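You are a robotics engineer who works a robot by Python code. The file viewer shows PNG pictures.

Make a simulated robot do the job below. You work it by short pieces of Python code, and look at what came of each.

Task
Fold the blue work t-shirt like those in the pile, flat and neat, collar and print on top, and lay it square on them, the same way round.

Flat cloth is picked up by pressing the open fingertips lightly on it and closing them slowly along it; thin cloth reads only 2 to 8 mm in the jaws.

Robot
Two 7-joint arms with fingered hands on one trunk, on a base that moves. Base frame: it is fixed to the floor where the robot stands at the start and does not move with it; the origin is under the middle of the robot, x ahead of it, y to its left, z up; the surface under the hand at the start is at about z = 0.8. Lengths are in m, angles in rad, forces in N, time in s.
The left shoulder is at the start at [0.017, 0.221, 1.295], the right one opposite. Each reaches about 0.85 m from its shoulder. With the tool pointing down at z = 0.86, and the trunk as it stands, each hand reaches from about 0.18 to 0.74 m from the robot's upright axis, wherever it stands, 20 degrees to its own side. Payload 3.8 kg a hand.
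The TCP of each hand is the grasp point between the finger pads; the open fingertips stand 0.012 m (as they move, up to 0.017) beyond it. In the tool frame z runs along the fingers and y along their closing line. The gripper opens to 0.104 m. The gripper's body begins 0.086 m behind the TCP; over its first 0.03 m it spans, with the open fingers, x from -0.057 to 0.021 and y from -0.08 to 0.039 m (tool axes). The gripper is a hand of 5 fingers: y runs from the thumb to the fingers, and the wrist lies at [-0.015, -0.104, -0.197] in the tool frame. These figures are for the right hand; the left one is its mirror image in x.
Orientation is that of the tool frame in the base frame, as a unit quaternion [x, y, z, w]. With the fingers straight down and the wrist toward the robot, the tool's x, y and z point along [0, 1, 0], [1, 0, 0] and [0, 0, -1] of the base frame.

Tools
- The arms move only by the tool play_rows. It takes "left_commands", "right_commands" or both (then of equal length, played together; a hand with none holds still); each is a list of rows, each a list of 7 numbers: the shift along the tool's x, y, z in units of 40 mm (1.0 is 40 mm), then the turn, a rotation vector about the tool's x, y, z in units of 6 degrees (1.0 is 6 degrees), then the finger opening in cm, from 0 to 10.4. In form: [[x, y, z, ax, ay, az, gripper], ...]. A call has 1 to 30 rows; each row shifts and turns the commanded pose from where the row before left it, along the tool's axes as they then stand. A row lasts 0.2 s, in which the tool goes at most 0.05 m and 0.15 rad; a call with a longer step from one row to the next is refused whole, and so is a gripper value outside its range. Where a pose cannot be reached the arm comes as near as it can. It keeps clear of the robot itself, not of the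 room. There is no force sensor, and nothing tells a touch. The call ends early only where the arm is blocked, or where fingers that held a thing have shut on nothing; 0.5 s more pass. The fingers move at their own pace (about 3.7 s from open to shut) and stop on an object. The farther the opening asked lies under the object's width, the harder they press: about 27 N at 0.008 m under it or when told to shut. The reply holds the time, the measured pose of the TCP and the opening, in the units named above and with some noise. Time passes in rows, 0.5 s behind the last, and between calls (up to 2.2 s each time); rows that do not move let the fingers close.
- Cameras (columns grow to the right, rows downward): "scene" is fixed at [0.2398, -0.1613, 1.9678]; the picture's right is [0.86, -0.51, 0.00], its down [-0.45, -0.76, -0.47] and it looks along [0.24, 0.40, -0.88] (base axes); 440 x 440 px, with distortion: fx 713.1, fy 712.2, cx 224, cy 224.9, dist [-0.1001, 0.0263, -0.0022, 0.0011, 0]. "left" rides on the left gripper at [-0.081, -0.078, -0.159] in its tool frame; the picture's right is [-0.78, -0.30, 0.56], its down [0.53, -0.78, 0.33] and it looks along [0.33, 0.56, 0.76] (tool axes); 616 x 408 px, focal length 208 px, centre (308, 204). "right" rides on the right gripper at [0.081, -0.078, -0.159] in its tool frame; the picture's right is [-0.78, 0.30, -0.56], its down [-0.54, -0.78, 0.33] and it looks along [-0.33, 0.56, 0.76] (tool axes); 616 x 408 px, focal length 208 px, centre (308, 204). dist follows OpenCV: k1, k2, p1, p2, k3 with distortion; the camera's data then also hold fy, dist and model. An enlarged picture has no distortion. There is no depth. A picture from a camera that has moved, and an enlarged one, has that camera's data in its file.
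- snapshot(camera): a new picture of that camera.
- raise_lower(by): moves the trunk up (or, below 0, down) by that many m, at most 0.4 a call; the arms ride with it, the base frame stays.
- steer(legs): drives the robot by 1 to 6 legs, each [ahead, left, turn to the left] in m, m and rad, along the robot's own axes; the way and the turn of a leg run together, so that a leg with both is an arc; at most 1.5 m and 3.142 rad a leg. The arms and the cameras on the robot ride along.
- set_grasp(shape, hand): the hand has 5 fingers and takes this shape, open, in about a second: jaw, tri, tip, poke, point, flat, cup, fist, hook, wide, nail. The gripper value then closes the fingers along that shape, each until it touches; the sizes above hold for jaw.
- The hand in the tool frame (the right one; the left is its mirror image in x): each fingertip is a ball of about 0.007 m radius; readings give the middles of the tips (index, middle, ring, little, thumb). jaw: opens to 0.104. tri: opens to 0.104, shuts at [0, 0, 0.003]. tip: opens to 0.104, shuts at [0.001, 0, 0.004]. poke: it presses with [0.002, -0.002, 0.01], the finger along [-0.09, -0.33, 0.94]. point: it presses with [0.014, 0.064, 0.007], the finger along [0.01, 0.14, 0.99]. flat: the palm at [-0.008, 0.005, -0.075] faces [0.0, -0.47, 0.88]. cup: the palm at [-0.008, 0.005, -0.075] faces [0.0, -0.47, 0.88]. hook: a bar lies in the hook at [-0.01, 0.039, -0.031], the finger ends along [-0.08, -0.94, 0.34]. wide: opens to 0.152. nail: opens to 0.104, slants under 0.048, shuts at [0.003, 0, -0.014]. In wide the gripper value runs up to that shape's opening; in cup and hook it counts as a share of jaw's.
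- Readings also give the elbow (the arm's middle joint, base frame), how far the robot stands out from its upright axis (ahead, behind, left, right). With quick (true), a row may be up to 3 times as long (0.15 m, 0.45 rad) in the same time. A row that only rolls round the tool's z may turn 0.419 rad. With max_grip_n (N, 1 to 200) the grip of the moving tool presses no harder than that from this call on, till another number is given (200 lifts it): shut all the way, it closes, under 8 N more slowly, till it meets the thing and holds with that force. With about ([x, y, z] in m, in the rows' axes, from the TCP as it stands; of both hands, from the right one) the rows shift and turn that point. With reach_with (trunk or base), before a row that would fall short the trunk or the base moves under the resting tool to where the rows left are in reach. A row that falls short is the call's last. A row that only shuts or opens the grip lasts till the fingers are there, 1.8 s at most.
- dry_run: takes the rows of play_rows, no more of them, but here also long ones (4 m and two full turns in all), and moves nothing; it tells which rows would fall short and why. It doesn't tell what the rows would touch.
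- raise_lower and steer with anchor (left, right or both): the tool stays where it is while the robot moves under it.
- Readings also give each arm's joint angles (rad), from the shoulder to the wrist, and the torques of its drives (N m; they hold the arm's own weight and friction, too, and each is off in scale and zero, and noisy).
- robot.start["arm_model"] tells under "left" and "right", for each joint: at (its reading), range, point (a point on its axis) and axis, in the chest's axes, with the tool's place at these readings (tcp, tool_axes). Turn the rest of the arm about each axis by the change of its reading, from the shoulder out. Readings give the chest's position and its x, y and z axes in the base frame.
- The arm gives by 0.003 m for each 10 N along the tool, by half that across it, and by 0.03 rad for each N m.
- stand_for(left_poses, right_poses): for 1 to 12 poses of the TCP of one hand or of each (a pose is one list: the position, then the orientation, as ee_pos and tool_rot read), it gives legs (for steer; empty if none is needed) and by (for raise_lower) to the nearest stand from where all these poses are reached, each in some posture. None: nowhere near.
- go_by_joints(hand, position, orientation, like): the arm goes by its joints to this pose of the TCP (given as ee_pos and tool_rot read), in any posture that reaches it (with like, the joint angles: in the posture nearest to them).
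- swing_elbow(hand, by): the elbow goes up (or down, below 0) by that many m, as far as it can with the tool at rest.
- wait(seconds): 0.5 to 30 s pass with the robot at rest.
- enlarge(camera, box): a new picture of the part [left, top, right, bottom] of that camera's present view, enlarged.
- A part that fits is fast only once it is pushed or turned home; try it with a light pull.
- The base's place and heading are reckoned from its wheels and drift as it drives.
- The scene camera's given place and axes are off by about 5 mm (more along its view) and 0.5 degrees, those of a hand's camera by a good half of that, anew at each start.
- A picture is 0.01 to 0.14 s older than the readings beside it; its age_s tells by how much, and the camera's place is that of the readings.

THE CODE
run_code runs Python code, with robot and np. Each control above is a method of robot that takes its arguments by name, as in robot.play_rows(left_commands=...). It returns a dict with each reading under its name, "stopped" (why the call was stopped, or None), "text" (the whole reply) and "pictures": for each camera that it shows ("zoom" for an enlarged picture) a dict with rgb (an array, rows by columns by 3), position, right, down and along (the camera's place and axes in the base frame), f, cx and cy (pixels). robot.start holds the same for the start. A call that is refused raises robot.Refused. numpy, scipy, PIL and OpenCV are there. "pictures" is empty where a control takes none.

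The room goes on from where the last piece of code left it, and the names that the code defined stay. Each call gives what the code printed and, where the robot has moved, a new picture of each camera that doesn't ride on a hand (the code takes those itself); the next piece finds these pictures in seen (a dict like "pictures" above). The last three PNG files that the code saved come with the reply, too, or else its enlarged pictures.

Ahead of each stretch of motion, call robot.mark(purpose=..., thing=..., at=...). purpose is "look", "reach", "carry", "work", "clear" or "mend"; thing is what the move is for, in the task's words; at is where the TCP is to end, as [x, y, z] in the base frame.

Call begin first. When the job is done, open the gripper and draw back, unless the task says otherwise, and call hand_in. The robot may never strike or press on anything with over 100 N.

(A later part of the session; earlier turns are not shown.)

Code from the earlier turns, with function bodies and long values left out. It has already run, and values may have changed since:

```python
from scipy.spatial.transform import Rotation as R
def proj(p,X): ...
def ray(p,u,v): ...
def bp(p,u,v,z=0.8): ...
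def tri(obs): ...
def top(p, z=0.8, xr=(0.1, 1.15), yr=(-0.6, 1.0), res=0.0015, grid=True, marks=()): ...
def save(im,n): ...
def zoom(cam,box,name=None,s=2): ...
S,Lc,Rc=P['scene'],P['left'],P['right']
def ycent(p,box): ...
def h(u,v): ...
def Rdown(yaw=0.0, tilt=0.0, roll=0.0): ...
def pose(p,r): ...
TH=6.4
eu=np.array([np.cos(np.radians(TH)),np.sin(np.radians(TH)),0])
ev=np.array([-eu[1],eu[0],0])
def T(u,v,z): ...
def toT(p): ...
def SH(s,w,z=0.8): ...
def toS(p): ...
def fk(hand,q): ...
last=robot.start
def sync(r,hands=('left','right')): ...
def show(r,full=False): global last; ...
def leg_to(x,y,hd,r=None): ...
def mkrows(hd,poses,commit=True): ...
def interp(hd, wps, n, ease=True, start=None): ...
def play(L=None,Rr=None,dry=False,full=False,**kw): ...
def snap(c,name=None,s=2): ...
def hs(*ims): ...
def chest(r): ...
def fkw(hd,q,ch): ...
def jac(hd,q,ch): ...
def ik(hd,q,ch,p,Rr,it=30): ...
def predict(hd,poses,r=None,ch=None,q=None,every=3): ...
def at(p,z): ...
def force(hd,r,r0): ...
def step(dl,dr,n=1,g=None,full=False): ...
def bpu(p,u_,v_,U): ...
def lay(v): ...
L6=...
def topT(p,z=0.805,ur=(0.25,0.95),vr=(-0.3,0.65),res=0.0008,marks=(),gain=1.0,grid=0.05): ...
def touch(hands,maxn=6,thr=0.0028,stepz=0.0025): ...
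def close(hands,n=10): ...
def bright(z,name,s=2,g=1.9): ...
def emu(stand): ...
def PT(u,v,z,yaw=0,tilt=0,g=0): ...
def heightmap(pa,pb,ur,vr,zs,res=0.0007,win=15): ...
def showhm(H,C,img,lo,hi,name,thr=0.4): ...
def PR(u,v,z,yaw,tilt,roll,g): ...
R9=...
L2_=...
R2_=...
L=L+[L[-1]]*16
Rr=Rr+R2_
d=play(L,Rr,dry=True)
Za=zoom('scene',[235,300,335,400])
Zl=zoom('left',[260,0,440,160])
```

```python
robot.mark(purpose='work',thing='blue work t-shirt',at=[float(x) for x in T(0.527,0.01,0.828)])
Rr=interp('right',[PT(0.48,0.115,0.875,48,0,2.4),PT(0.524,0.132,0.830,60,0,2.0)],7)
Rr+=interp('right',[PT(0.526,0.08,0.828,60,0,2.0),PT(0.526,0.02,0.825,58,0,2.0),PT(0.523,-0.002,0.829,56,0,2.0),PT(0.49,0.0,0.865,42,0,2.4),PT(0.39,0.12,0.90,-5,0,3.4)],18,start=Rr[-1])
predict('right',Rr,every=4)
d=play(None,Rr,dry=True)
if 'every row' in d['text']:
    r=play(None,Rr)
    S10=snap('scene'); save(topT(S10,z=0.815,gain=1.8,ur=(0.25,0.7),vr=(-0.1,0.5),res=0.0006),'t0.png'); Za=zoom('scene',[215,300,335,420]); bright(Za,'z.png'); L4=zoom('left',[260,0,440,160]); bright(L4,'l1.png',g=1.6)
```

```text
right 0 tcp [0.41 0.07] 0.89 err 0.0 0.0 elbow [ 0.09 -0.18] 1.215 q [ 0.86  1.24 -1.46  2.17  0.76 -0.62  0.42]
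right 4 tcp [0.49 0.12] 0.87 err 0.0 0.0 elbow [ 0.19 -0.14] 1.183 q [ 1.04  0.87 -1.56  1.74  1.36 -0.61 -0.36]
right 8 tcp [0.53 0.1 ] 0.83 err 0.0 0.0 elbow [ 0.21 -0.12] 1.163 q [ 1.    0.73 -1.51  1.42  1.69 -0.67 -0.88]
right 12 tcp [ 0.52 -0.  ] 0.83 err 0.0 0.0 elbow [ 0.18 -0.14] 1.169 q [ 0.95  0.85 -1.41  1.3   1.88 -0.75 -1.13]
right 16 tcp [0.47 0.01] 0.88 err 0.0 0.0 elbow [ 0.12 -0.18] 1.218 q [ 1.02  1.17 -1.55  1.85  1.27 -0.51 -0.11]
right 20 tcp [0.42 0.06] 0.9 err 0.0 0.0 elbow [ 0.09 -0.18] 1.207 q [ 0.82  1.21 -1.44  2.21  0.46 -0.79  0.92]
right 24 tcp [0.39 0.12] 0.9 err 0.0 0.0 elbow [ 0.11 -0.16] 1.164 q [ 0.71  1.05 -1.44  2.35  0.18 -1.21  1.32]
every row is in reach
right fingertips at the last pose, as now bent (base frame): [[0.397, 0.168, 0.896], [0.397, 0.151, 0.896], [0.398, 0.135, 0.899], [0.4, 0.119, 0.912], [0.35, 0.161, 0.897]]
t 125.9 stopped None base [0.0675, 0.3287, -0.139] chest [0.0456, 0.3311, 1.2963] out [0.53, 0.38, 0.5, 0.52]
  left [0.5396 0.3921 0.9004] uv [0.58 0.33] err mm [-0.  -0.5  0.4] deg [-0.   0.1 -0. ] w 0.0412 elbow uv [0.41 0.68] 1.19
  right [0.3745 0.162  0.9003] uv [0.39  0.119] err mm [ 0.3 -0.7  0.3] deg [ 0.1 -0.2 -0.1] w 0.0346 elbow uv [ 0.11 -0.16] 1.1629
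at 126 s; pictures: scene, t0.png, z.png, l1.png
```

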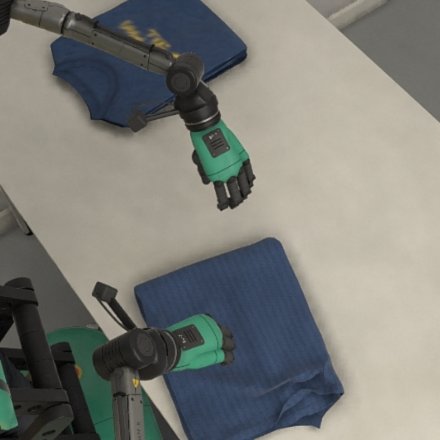

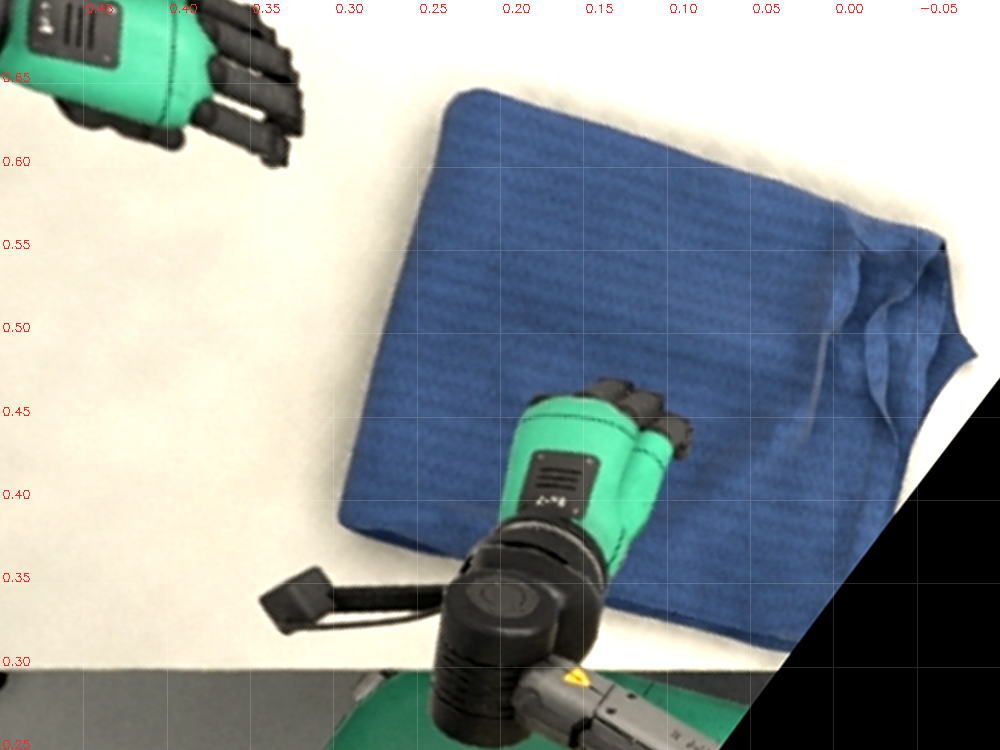

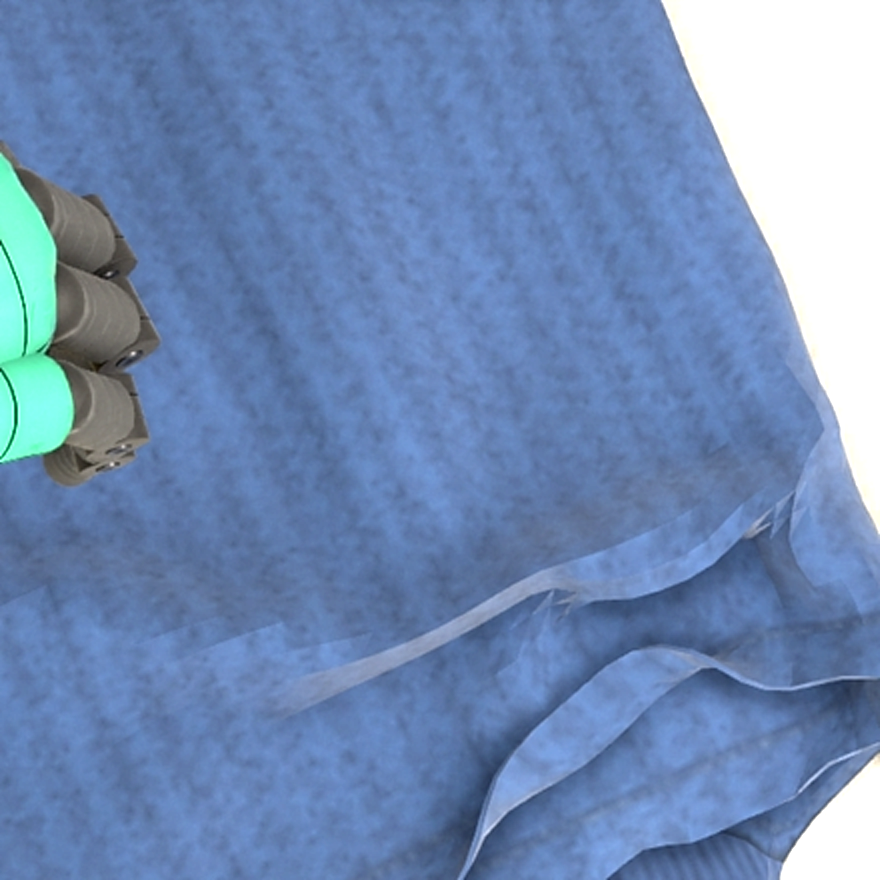

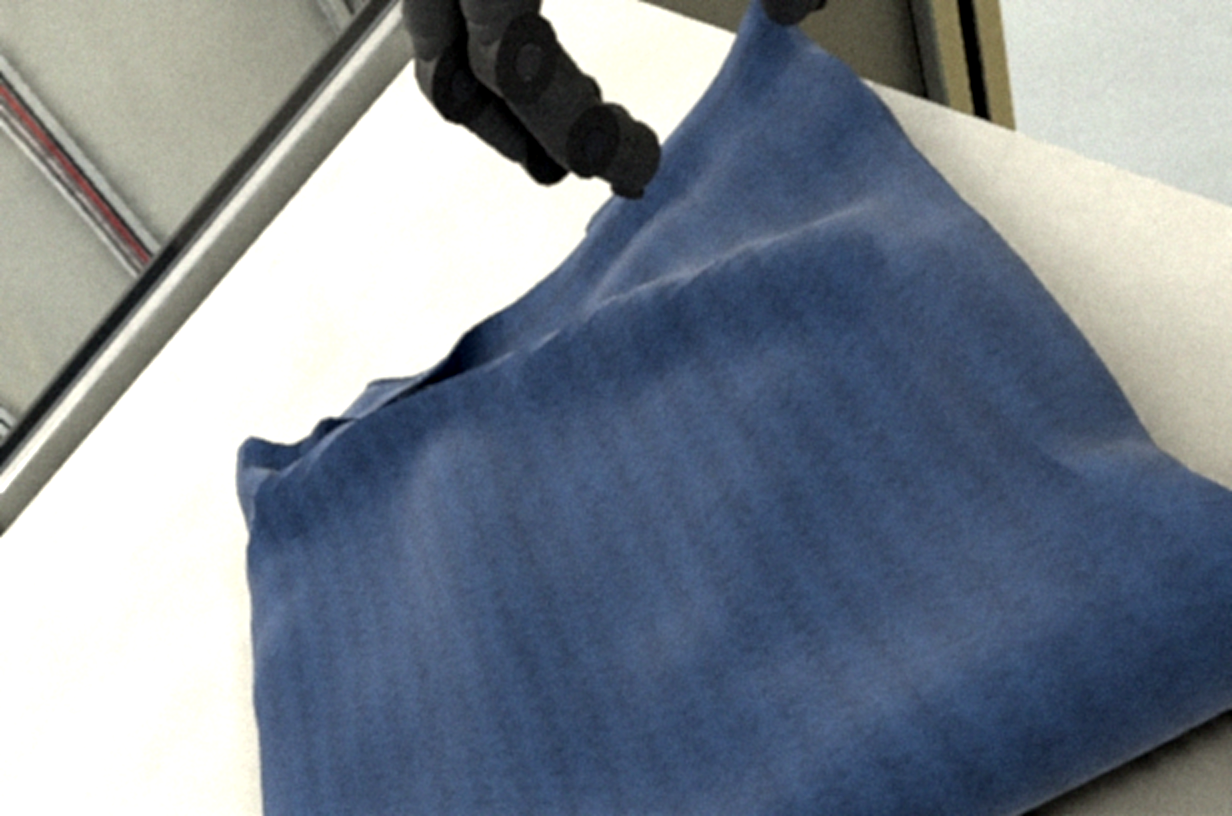

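```python
sync(last)
L4=snap('left'); R4=snap('right')
save(hs(topT(L4,z=0.817,gain=1.6,ur=(0.28,0.72),vr=(-0.1,0.4),res=0.0008),topT(R4,z=0.812,gain=1.6,ur=(0.28,0.72),vr=(-0.1,0.4),res=0.0008)),'t1.png')
def pair(c,z,yaw,tilt=0,g=0,half=0.1035,toe=13):
    a=np.radians(yaw); lft=np.array([-np.sin(a),np.cos(a)]); out=[]
    for sg in (1,-1):
        p=np.array(c)+sg*half*lft
        # tilt about the line between the hands
        ax=lft[0]*eu+lft[1]*ev
        out.append((T(p[0],p[1],z),R.from_rotvec(-np.radians(tilt)*ax)*Rdown(TH+yaw-sg*toe),g))
    return out
print(pair((0.5,0.5),1,0,30,toe=0)[0][1].as_matrix().round(2), Rdown(TH,30).as_matrix().round(2))
def sf(ps):
    r=robot.stand_for(left_poses=[pose(p[0][0],p[0][1]) for p in ps],right_poses=[pose(p[1][0],p[1][1]) for p in ps])
    if r.get('legs') is None: return None
    x,y,hd=last['robot x, y, heading']
    for a_,l_,t_ in r['legs']:
        x+=a_*np.cos(hd)-l_*np.sin(hd); y+=a_*np.sin(hd)+l_*np.cos(hd); hd+=t_
    return toT([x,y]).round(3),round(np.degrees(hd)-TH,1),r['by']
c0=(0.511,0.243)
print('pinch',sf([pair(c0,0.815,-105)]))
print('pinch+lift',sf([pair(c0,0.815,-105),pair(c0,1.0,-100,15),pair((0.5,0.288),1.22,-56,20)]))
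print('pile end',sf([pair((0.855,0.728),0.86,2)]))
print('pile start',sf([pair((0.52,0.72),1.2,2,15)]))
print('pile both',sf([pair((0.52,0.72),1.2,2,15),pair((0.855,0.728),0.86,2)]))
print('left foot',toT(bp(L6,*h(695,712),0.03)),toT(bp(L6,*h(520,718),0.03)))
```

```text
[[-0.11  0.86  0.5 ]
 [ 0.99  0.1   0.06]
 [-0.    0.5  -0.87]] [[-0.11  0.86  0.5 ]
 [ 0.99  0.1   0.06]
 [ 0.    0.5  -0.87]]
pinch (array([0.104, 0.319]), np.float64(-14.4), -0.2)
pinch+lift (array([0.122, 0.392]), np.float64(-29.4), -0.2)
pile end (array([0.178, 0.61 ]), np.float64(0.6), -0.2)
pile start (array([0.068, 0.483]), np.float64(-14.4), 0.0)
pile both (array([0.178, 0.61 ]), np.float64(0.6), -0.2)
left foot [0.34455023 0.95369924] [0.46410596 1.50048431]
at 126 s; pictures: scene, t1.png
```

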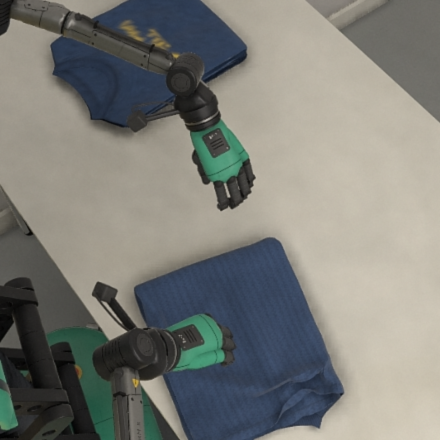

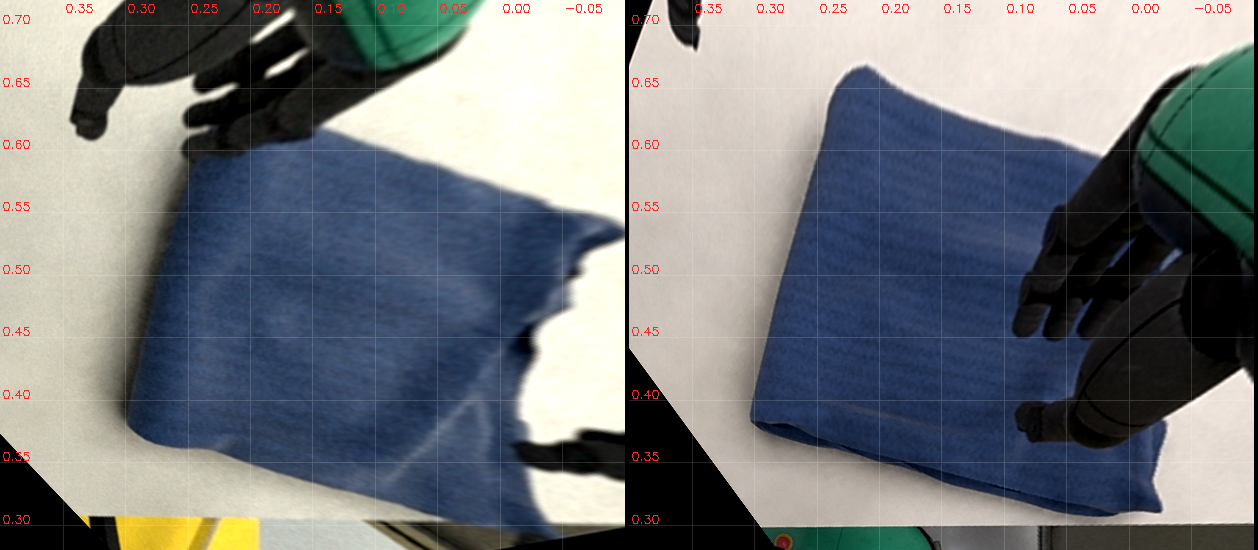

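```python
def dry2(st,ps,pre=None):
    f=emu(st); Lq=f([p[0] for p in ps]); Rq=f([p[1] for p in ps])
    if pre: Lq=pre[0]+Lq; Rq=pre[1]+Rq
    try:
        d=robot.dry_run(left_commands=mkrows('left',Lq,False),right_commands=mkrows('right',Rq,False))
        print('STAND',st,'\n   '+'\n   '.join(l[:170] for l in d['text'].split('\n') if 'fingertips' not in l))
    except Exception as e: print(st,e)
    return Lq,Rq
def standchest(st,up=True):
    b=T(st[0],st[1],0); hp=np.radians(st[2]+TH); Rz=R.from_euler('z',hp)
    if up: return b+Rz.apply([-0.0232,0,1.296]), Rz.as_matrix()@R.from_euler('y',0.0229).as_matrix()
    return b+Rz.apply([0.051,0,1.0338]), Rz.as_matrix()@R.from_euler('y',0.30).as_matrix()
def relD(stC,stD,c,yaw):
    a=np.radians(stC[2]-stD[2]); d=np.array(c)-stD[:2]; return np.array(stC[:2])+np.array([np.cos(a)*d[0]-np.sin(a)*d[1],np.sin(a)*d[0]+np.cos(a)*d[1]]), yaw+stC[2]-stD[2]
stD=(0.13,0.52,6)
for stC in [(0.10,0.50,-50),(0.10,0.46,-45),(0.10,0.50,-58),(0.10,0.44,-55)]:
    cT,yT=relD(stC,stD,(0.52,0.72),2)
    ps=[pair(c0,0.89,-105,0,4),pair(c0,0.815,-105,0,4),pair(c0,0.90,-103,5),pair((0.51,0.25),1.0,-95,10),pair(0.5*(cT+c0),1.11,-78,15),pair(cT,1.22,yT,18)]
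    print(cT,yT); dry2(stC,ps)
```

```text
[0.48389275 0.28851393] -54
STAND (0.1, 0.5, -50) 
   every row is in reach
[0.50086414 0.28277715] -49
STAND (0.1, 0.46, -45) 
   every row is in reach
[0.45072356 0.23714455] -62
STAND (0.1, 0.5, -58) 
   every row is in reach
[0.46399969 0.19586024] -59
STAND (0.1, 0.44, -55) 
   every row is in reach
at 126 s; pictures: scene
```

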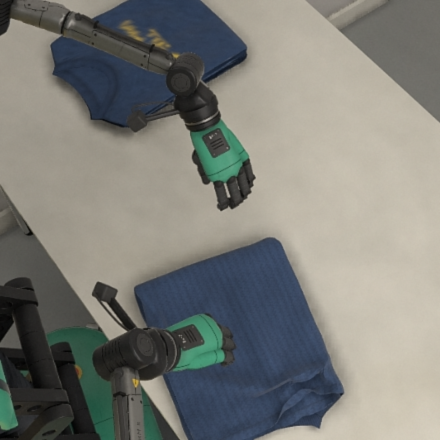

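```python
stC=(0.10,0.49,-52)
robot.mark(purpose='reach',thing='blue work t-shirt',at=[float(x) for x in T(0.411,0.27,0.815)])
b=T(stC[0],stC[1],0)
r=robot.steer(legs=[leg_to(b[0],b[1],np.radians(stC[2]+TH))]); sync(r); show(r,True)
pl,pr=pair((0.513,0.246),0.868,-105,0,4.4)
L=interp('left',[pl],10); Rr=interp('right',[(T(0.32,0.235,0.895),Rdown(TH-68),4.0),pr],10)
predict('left',L,every=5);predict('right',Rr,every=3)
d=play(L,Rr,dry=True)
```

```text
t 129.3 stopped stopped in leg 1: the robot was blocked (the scanner: something stands in the base's way); the commanded pose is now the measured one base [0.0537, 0.3515, -0.254] chest [0.0347, 0.3604, 1.2963] out [0.53, 0.39, 0.5, 0.52]
  left [0.5323 0.3671 0.9002] uv [0.57  0.305] err mm [0. 0. 0.] deg [0. 0. 0.] w 0.0412 elbow uv [0.43 0.67] 1.19
     q [1.047, 0.864, -1.405, 1.571, 1.738, -0.862, -0.932] tau [14.64, 2.76, 7.56, 2.25, 0.57, 0.33, 0.03] 
     tips [[-0.0059, 0.0277, 0.0038], [0.0117, 0.0278, 0.004], [0.0279, 0.0279, -0.0008], [0.0426, 0.0294, -0.0126], [0.0002, -0.0295, 0.0034]]
  right [0.343  0.1563 0.9   ] uv [0.358 0.117] err mm [0. 0. 0.] deg [0. 0. 0.] w 0.0346 elbow uv [ 0.05 -0.13] 1.1639
     q [0.688, 1.049, -1.422, 2.349, 0.171, -1.21, 1.318] tau [8.55, 3.69, 6.23, 4.51, -0.87, 0.12, 0.05] 
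     tips [[0.0059, 0.0242, 0.0044], [-0.0111, 0.0237, 0.0043], [-0.027, 0.024, 0.0005], [-0.0432, 0.0252, -0.0122], [-0.0008, -0.0239, 0.0029]]
left 0 tcp [0.57 0.3 ] 0.9 err 0.0 0.0 elbow [0.44 0.66] 1.187 q [ 1.05  0.84 -1.4   1.54  1.75 -0.87 -0.96]
left 5 tcp [0.6  0.25] 0.88 err 0.0 0.0 elbow [0.45 0.59] 1.171 q [ 1.07  0.57 -1.39  1.19  1.83 -1.01 -1.22]
left 9 tcp [0.61 0.22] 0.87 err 0.0 0.0 elbow [0.45 0.53] 1.167 q [ 1.1   0.36 -1.37  0.86  1.87 -1.12 -1.44]
right 0 tcp [0.35 0.13] 0.9 err 0.0 0.0 elbow [ 0.05 -0.12] 1.151 q [ 0.65  1.   -1.43  2.38  0.1  -1.33  1.41]
right 3 tcp [0.32 0.18] 0.9 err 0.0 0.0 elbow [ 0.09 -0.06] 1.079 q [ 0.51  0.66 -1.45  2.33 -0.07 -1.87  1.76]
right 6 tcp [0.32 0.24] 0.89 err 0.0 0.0 elbow [0.   0.17] 1.006 q [-0.17  0.   -0.96  2.04 -0.86 -1.97  1.51]
right 9 tcp [0.41 0.27] 0.87 err 0.0 0.0 elbow [0.1  0.24] 1.032 q [ 0.04 -0.38 -0.77  1.48 -0.9  -1.98  1.81]
right hand would fall short: row 8, 9, 10 (row 8: the arm would meet the robot's body; short by 0.032 m and 0.157 rad; another posture of the arm reaches the last pose; with reach_with the robot looks for a place from which the rows are in reach)
left fingertips at the last pose, as now bent (base frame): [[0.569, 0.262, 0.865], [0.585, 0.255, 0.865], [0.601, 0.249, 0.869], [0.614, 0.242, 0.881], [0.596, 0.312, 0.866]]
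right fingertips at the last pose, as now bent (base frame): [[0.387, 0.294, 0.864], [0.371, 0.292, 0.864], [0.355, 0.291, 0.867], [0.339, 0.288, 0.88], [0.377, 0.341, 0.865]]
at 129 s; pictures: scene
```

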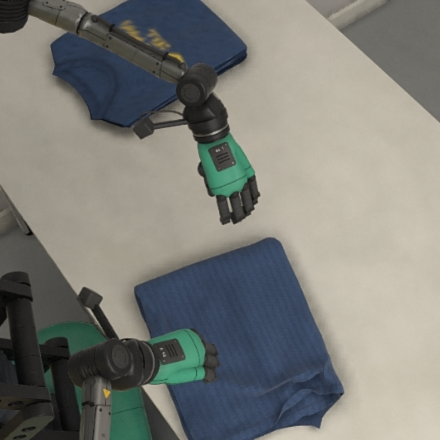

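```python
print(r['text'][:400]); print(toT(r['robot x, y, heading'][:2]),np.degrees(r['robot x, y, heading'][2])-TH)
La=snap('left','l1.png'); Ra=snap('right','r1.png'); Za=zoom('scene',[0,200,240,440]); bright(Za,'z.png',g=1.5)
```

```text
t: 129.3
left_ee_pos: [0.5323, 0.3671, 0.9002]
left_tool_rot: [0.999, -0.043, -0.001, 0.0]
left_grip_width: 0.0412
left_shape: jaw
left_fingertips: [[-0.0059, 0.0277, 0.0038], [0.0117, 0.0278, 0.004], [0.0279, 0.0279, -0.0008], [0.0426, 0.0294, -0.0126], [0.0002, -0.0295, 0.0034]]
left_joint angles: [1.047, 0.864, -1.405, 1.571, 1.738, -0.862, -0.932]
left_joint torques: [14.64, 2.76, 7.56, 2.25, 
[0.09254667 0.34332354] -20.953127996322912
at 129 s; pictures: l1.png, r1.png, z.png
```

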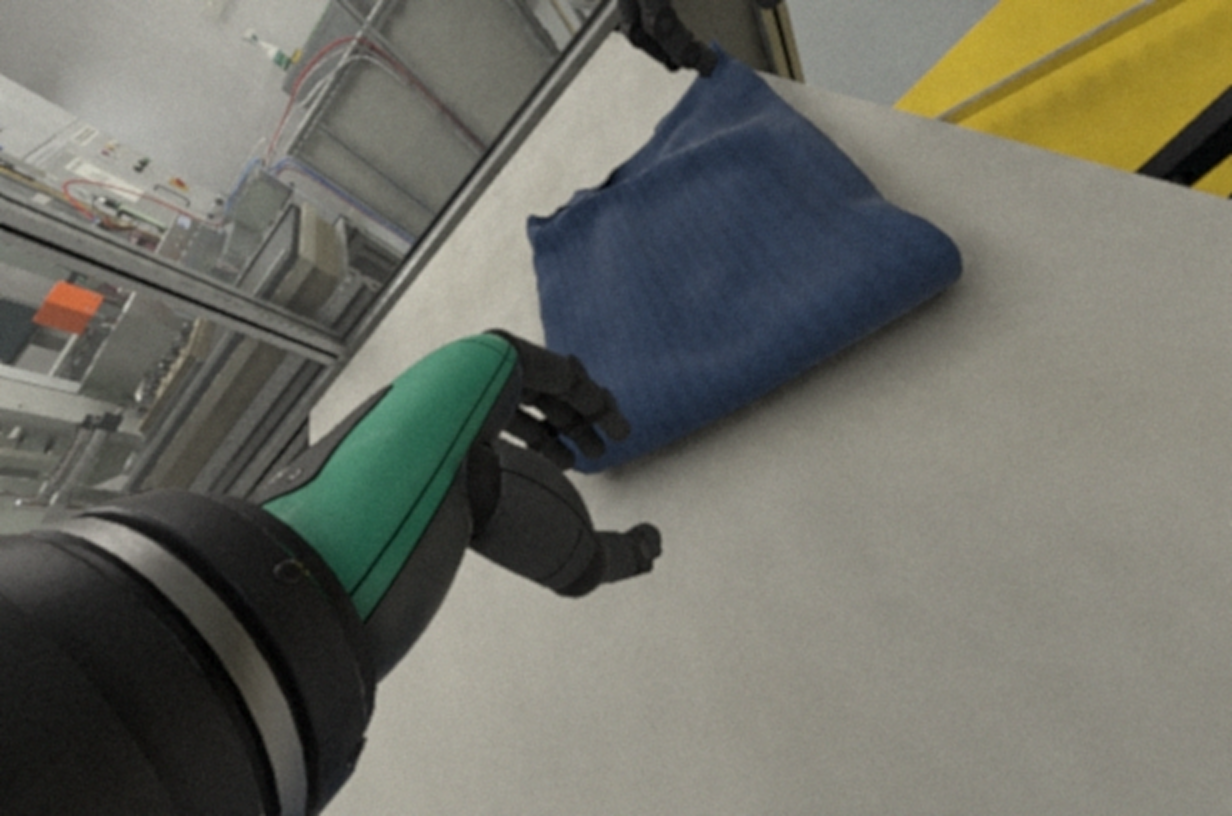

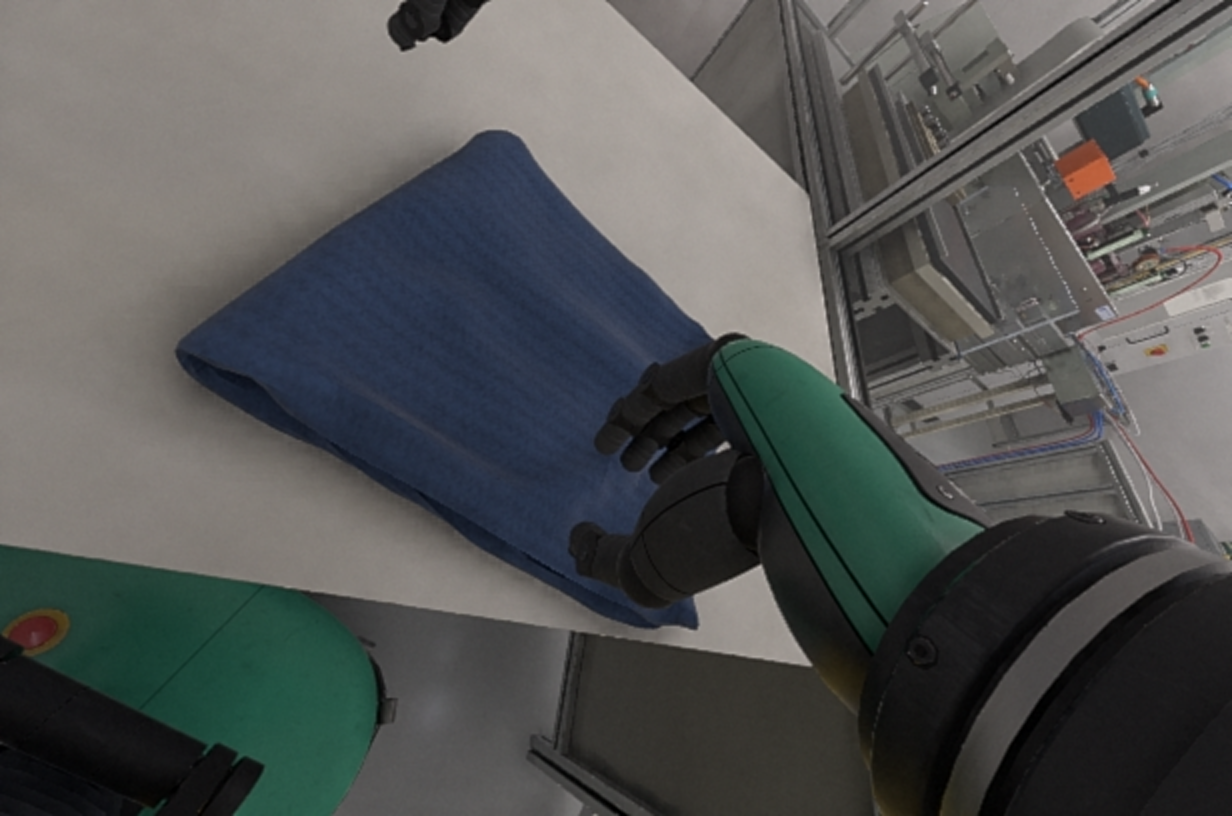

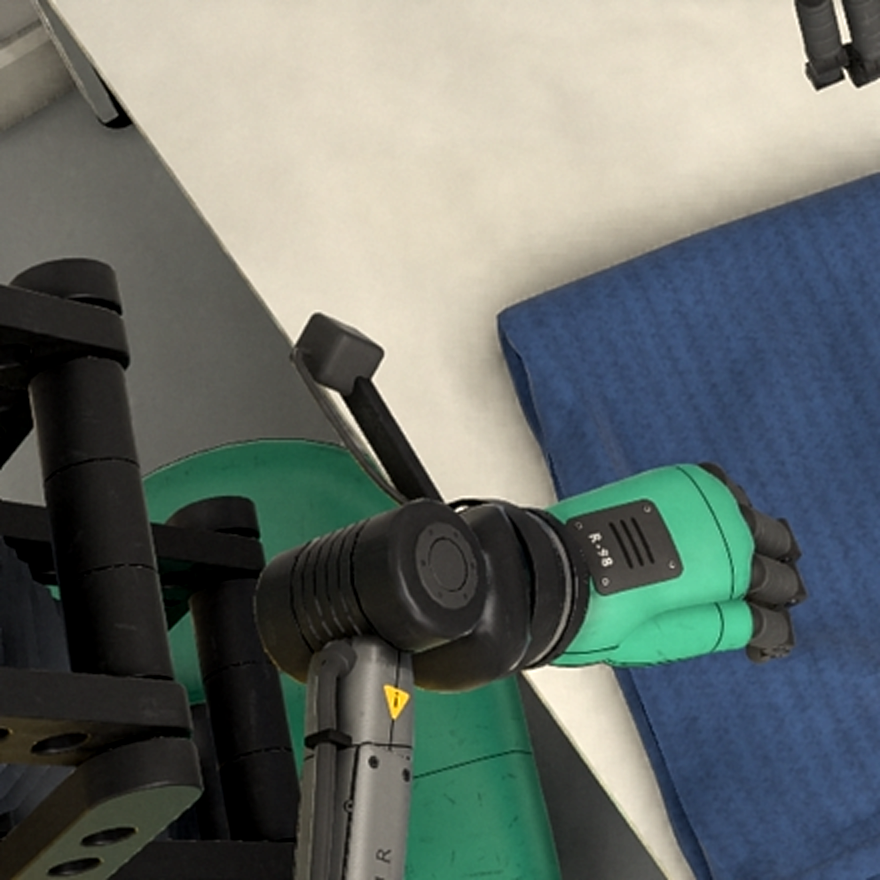

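```python
bx,by,bh=last['robot x, y, heading']
def toR(X):
    d=X[:2]-[bx,by]; return np.array([d[0]*np.cos(bh)+d[1]*np.sin(bh),-d[0]*np.sin(bh)+d[1]*np.cos(bh)]).round(3)
for n,(u_,v_),zs in [('upper bar left end front',(112,275),(0.7,0.8,0.9,1.0)),('upper bar right end front',(200,790),(0.7,0.8,0.9,1.0)),('lower bar left',(252,508),(0.25,0.3,0.35,0.4)),('base left',(285,438),(0.2,0.25)),('left foot',(118,122),(0.02,))]:
    for z in zs:
        X=bp(Za,*h(u_,v_),z); print(n,z,toT(X).round(3),toR(X))
for n,(u_,v_),zs in [('right foot',(533,748),(0.02,)),('base front-right',(378,700),(0.15,0.2)),('lower bar right',(258,765),(0.3,0.35,0.4))]:
    for z in zs:
        X=bp(Ra,*h(u_,v_),z); print(n,z,toT(X).round(3),toR(X))
save(topT(La,z=0.0,ur=(-1.6,0.6),vr=(-1.0,1.2),res=0.003,grid=0.2),'t1.png')
save(topT(R9,z=0.0,ur=(-1.6,0.6),vr=(-0.4,1.4),res=0.003,grid=0.2),'t2.png')
```

```text
upper bar left end front 0.7 [0.25  0.489] [0.095 0.193]
upper bar left end front 0.8 [0.247 0.436] [0.112 0.142]
upper bar left end front 0.9 [0.245 0.383] [0.128 0.091]
upper bar left end front 1.0 [0.243 0.329] [0.145 0.041]
upper bar right end front 0.7 [0.147 0.222] [ 0.094 -0.093]
upper bar right end front 0.8 [0.153 0.19 ] [ 0.111 -0.121]
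upper bar right end front 0.9 [0.159 0.158] [ 0.128 -0.15 ]
upper bar right end front 1.0 [0.165 0.125] [ 0.145 -0.178]
lower bar left 0.25 [0.25  0.515] [0.086 0.216]
lower bar left 0.3 [0.249 0.494] [0.092 0.197]
lower bar left 0.35 [0.248 0.474] [0.099 0.178]
lower bar left 0.4 [0.247 0.454] [0.105 0.158]
base left 0.2 [0.298 0.567] [0.112 0.282]
base left 0.25 [0.295 0.545] [0.117 0.261]
left foot 0.02 [0.341 0.974] [0.006 0.678]
right foot 0.02 [ 0.068 -0.312] [ 0.212 -0.62 ]
base front-right 0.15 [0.157 0.054] [ 0.163 -0.248]
base front-right 0.2 [0.164 0.062] [ 0.168 -0.237]
lower bar right 0.3 [0.109 0.187] [ 0.072 -0.14 ]
lower bar right 0.35 [0.122 0.188] [ 0.083 -0.134]
lower bar right 0.4 [0.134 0.19 ] [ 0.094 -0.128]
at 129 s; pictures: t1.png, t2.png
```

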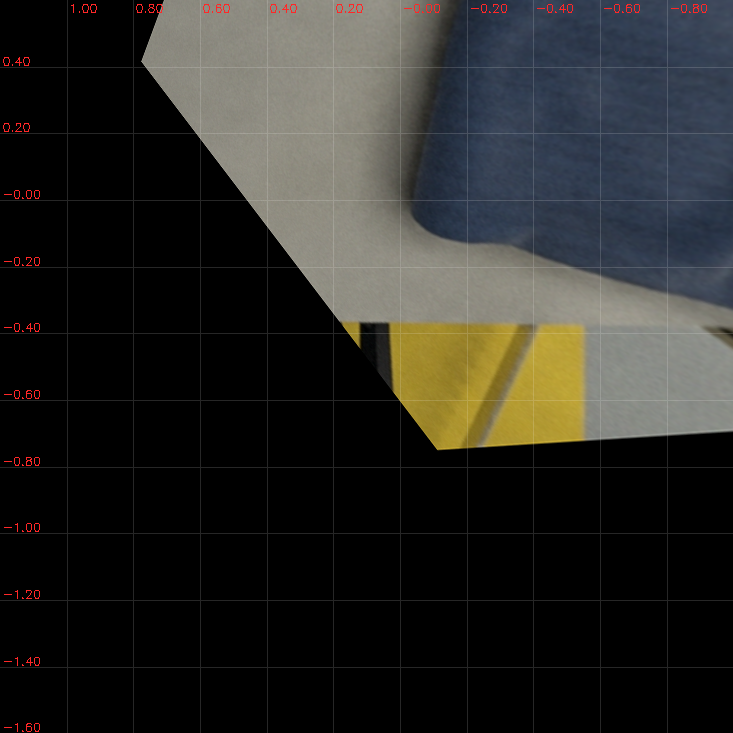

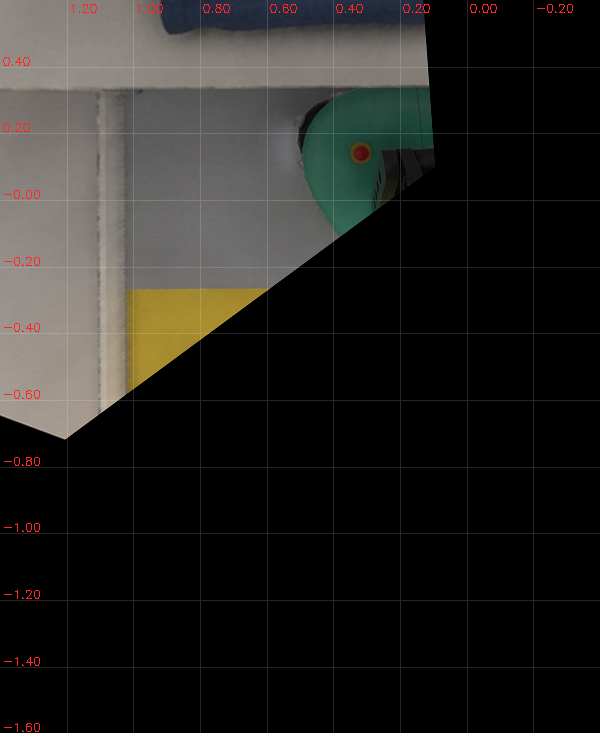

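```python
for stC in [(0.06,0.46,-48),(0.06,0.43,-45),(0.07,0.45,-50),(0.06,0.43,-52),(0.07,0.42,-40)]:
    cT,yT=relD(stC,stD,(0.52,0.72),2)
    ps=[pair(c0,0.89,-105,0,4),pair(c0,0.812,-105,0,4),pair(c0,0.90,-103,5),pair((0.51,0.25),1.0,-95,10),pair(0.5*(cT+c0),1.11,-78,15),pair(cT,1.22,yT,18)]
    print(cT,yT); dry2(stC,ps)
    ch=standchest(stC)
    for hd,k in(('left',0),('right',1)):
        q=np.array(last[hd+'_joint angles'])
        q,e,er=ik(hd,q,ch,ps[1][k][0],ps[1][k][1],it=100); print('    ',hd,q.round(2),round(e,3))
```

```text
[0.45103965 0.26204042] -52
STAND (0.06, 0.46, -48) 
   every row is in reach
     left [ 0.97  0.59 -1.28  0.74  1.99 -0.95 -1.46] 0.0
     right [ 0.63 -0.31 -1.36  0.98 -0.04 -1.73  2.02] 0.0
[0.46086414 0.25277715] -49
STAND (0.06, 0.43, -45) 
   every row is in reach
     left [ 0.97  0.61 -1.29  0.79  1.98 -0.96 -1.47] 0.0
     right [ 0.61 -0.32 -1.37  0.99 -0.04 -1.77  2.07] 0.0
[0.45389275 0.23851393] -54
STAND (0.07, 0.45, -50) 
   every row is in reach
     left [ 0.93  0.73 -1.29  0.93  1.99 -0.88 -1.39] 0.0
     right [ 0.6  -0.32 -1.38  1.01 -0.06 -1.74  2.02] 0.0
[0.43627813 0.2052451 ] -56
STAND (0.06, 0.43, -52) 
   right hand would fall short: row 2, 3 (row 2: the arm would meet the robot's body; short by 0.059 m and 0.0 rad; another posture of the arm reaches the last pose; with re
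     left [ 0.89  0.84 -1.28  0.99  2.04 -0.87 -1.41] 0.0
     right [ 0.68 -0.32 -1.53  1.01  0.1  -1.78  2.1 ] 0.031
[0.48478472 0.27838915] -44
STAND (0.07, 0.42, -40) 
   every row is in reach
     left [ 0.99  0.51 -1.31  0.74  1.95 -0.98 -1.48] 0.0
     right [ 0.57 -0.23 -1.32  1.12 -0.07 -1.84  2.11] 0.0
at 129 s; pictures: scene
```

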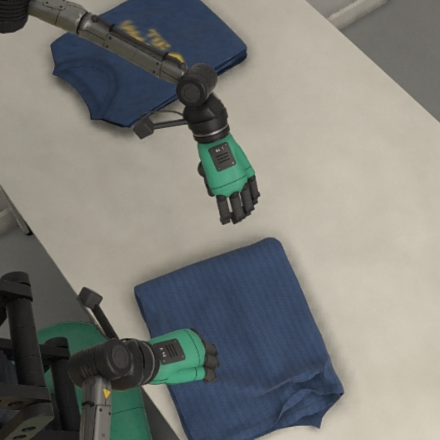

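```python
stC=(0.07,0.44,-40)
cT,yT=relD(stC,stD,(0.52,0.72),2)
ps=[pair(c0,0.89,-105,0,4),pair(c0,0.812,-105,0,4),pair(c0,0.90,-103,5),pair((0.51,0.25),1.0,-95,10),pair(0.5*(cT+c0),1.11,-78,15),pair(cT,1.22,yT,18)]
dry2(stC,ps)
b=T(stC[0],stC[1],0); bh=last['robot x, y, heading'][2]
legs=[leg_to(b[0],b[1],bh),[0,0,float(np.radians(stC[2]+TH)-bh)]]; print(legs)
r=robot.steer(legs=legs); sync(r); show(r,True); print(toT(r['robot x, y, heading'][:2]),np.degrees(r['robot x, y, heading'][2])-TH)
```

```text
STAND (0.07, 0.44, -40) 
   every row is in reach
[[-0.055627627179797176, 0.08222078100948257, 0.0], [0, 0, -0.33243062867009476]]
t 131.7 stopped None base [0.0226, 0.4523, -0.585] chest [0.0044, 0.4644, 1.2961] out [0.53, 0.36, 0.5, 0.52]
  left [0.477  0.3087 0.9002] uv [0.508 0.254] err mm [0. 0. 0.] deg [0. 0. 0.] w 0.0414 elbow uv [0.5  0.64] 1.1899
     q [1.047, 0.864, -1.407, 1.571, 1.738, -0.862, -0.932] tau [14.41, 2.98, 7.6, 2.82, 0.72, 0.44, -0.03] 
     tips [[-0.0059, 0.0277, 0.0038], [0.0117, 0.0278, 0.004], [0.0279, 0.0279, -0.0008], [0.0426, 0.0294, -0.0126], [0.0002, -0.0295, 0.0034]]
  right [0.2293 0.1711 0.9   ] uv [0.247 0.144] err mm [0. 0. 0.] deg [0. 0. 0.] w 0.0346 elbow uv [-0.12  0.01] 1.1641
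     q [0.688, 1.049, -1.422, 2.349, 0.169, -1.208, 1.318] tau [8.85, 3.24, 6.1, 4.5, -0.82, 0.08, 0.0] 
     tips [[0.0059, 0.0242, 0.0044], [-0.0111, 0.0237, 0.0043], [-0.027, 0.024, 0.0005], [-0.0432, 0.0252, -0.0122], [-0.0008, -0.0239, 0.0029]]
[0.07287655 0.44696203] -39.918031015153154
at 132 s; pictures: scene
```

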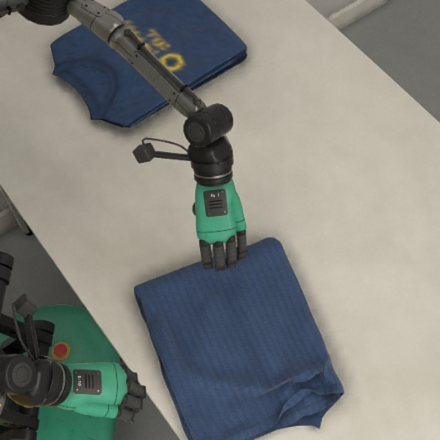

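```python
pl,pr=pair((0.513,0.250),0.868,-105,0,4.6)
L=interp('left',[(T(0.59,0.232,0.895),Rdown(TH-118),4.4),pl],12); Rr=interp('right',[(T(0.345,0.215,0.895),Rdown(TH-66),4.2),pr],12)
predict('left',L,every=5);predict('right',Rr,every=3)
d=play(L,Rr,dry=True)
if 'every row' in d['text']:
    r=play(L,Rr,full=True)
    La=snap('left'); Ra=snap('right'); bright(La,'l1.png',g=1.5); bright(Ra,'r1.png',g=1.5)
    save(hs(topT(La,z=0.816,gain=1.6,ur=(0.33,0.70),vr=(0.1,0.4),res=0.0006),topT(Ra,z=0.812,gain=1.6,ur=(0.33,0.70),vr=(0.1,0.4),res=0.0006)),'t1.png')
```

```text
left 0 tcp [0.52 0.25] 0.9 err 0.0 0.0 elbow [0.5  0.64] 1.189 q [ 1.05  0.85 -1.4   1.54  1.75 -0.87 -0.95]
left 5 tcp [0.57 0.24] 0.9 err 0.0 0.0 elbow [0.5  0.61] 1.185 q [ 1.07  0.75 -1.36  1.28  1.84 -0.95 -1.1 ]
left 10 tcp [0.61 0.22] 0.87 err 0.0 0.0 elbow [0.49 0.57] 1.174 q [ 1.07  0.6  -1.32  0.96  1.9  -1.01 -1.29]
left 11 tcp [0.61 0.22] 0.87 err 0.0 0.0 elbow [0.49 0.56] 1.171 q [ 1.07  0.57 -1.32  0.91  1.9  -1.01 -1.32]
right 0 tcp [0.26 0.15] 0.9 err 0.0 0.0 elbow [-0.11  0.02] 1.152 q [ 0.68  0.98 -1.42  2.33  0.16 -1.29  1.36]
right 3 tcp [0.3  0.18] 0.9 err 0.0 0.0 elbow [-0.04  0.04] 1.103 q [ 0.67  0.68 -1.39  2.19  0.1  -1.61  1.55]
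right 6 tcp [0.35 0.22] 0.89 err 0.0 0.0 elbow [0.04 0.11] 1.068 q [ 0.65  0.32 -1.36  1.91  0.05 -1.88  1.76]
right 9 tcp [0.39 0.26] 0.88 err 0.0 0.0 elbow [0.1  0.18] 1.061 q [ 0.63 -0.   -1.31  1.54 -0.   -1.99  1.96]
right 11 tcp [0.41 0.28] 0.87 err 0.0 0.0 elbow [0.12 0.21] 1.066 q [ 0.63 -0.15 -1.29  1.33 -0.02 -1.99  2.05]
every row is in reach
left fingertips at the last pose, as now bent (base frame): [[0.569, 0.265, 0.865], [0.584, 0.259, 0.865], [0.6, 0.253, 0.869], [0.613, 0.246, 0.881], [0.595, 0.316, 0.866]]
right fingertips at the last pose, as now bent (base frame): [[0.387, 0.298, 0.864], [0.37, 0.296, 0.864], [0.354, 0.295, 0.867], [0.339, 0.292, 0.88], [0.377, 0.345, 0.865]]
t 135.5 stopped None base [0.0226, 0.4523, -0.584] chest [0.0047, 0.464, 1.2958] out [0.63, 0.36, 0.42, 0.32]
  left [0.5848 0.2891 0.8688] uv [0.613 0.222] err mm [ 0.5 -1.   0.8] deg [ 0.1 -0.  -0.1] w 0.0452 elbow uv [0.49 0.56] 1.169
     q [1.061, 0.562, -1.293, 0.902, 1.88, -1.023, -1.311] tau [18.07, 1.94, 5.53, 2.75, 0.68, 0.19, 0.07] 
     tips [[-0.0061, 0.03, 0.0037], [0.0115, 0.0308, 0.004], [0.0283, 0.0304, -0.0004], [0.0419, 0.0317, -0.0117], [-0.0009, -0.0312, 0.0033]]
  right [0.38   0.3216 0.8678] uv [0.413 0.277] err mm [ 0.4  0.5 -0.2] deg [0.2 0.  0.1] w 0.0441 elbow uv [0.13 0.2 ] 1.0739
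     q [0.688, -0.129, -1.347, 1.335, 0.079, -1.991, 2.11] tau [11.7, -5.51, 4.83, 5.14, -0.73, -0.38, 0.02] 
     tips [[0.0062, 0.0307, 0.0042], [-0.0107, 0.029, 0.004], [-0.0269, 0.0298, -0.0003], [-0.0419, 0.0321, -0.0119], [-0.0006, -0.0299, 0.0034]]
at 136 s; pictures: scene, l1.png, r1.png, t1.png
```

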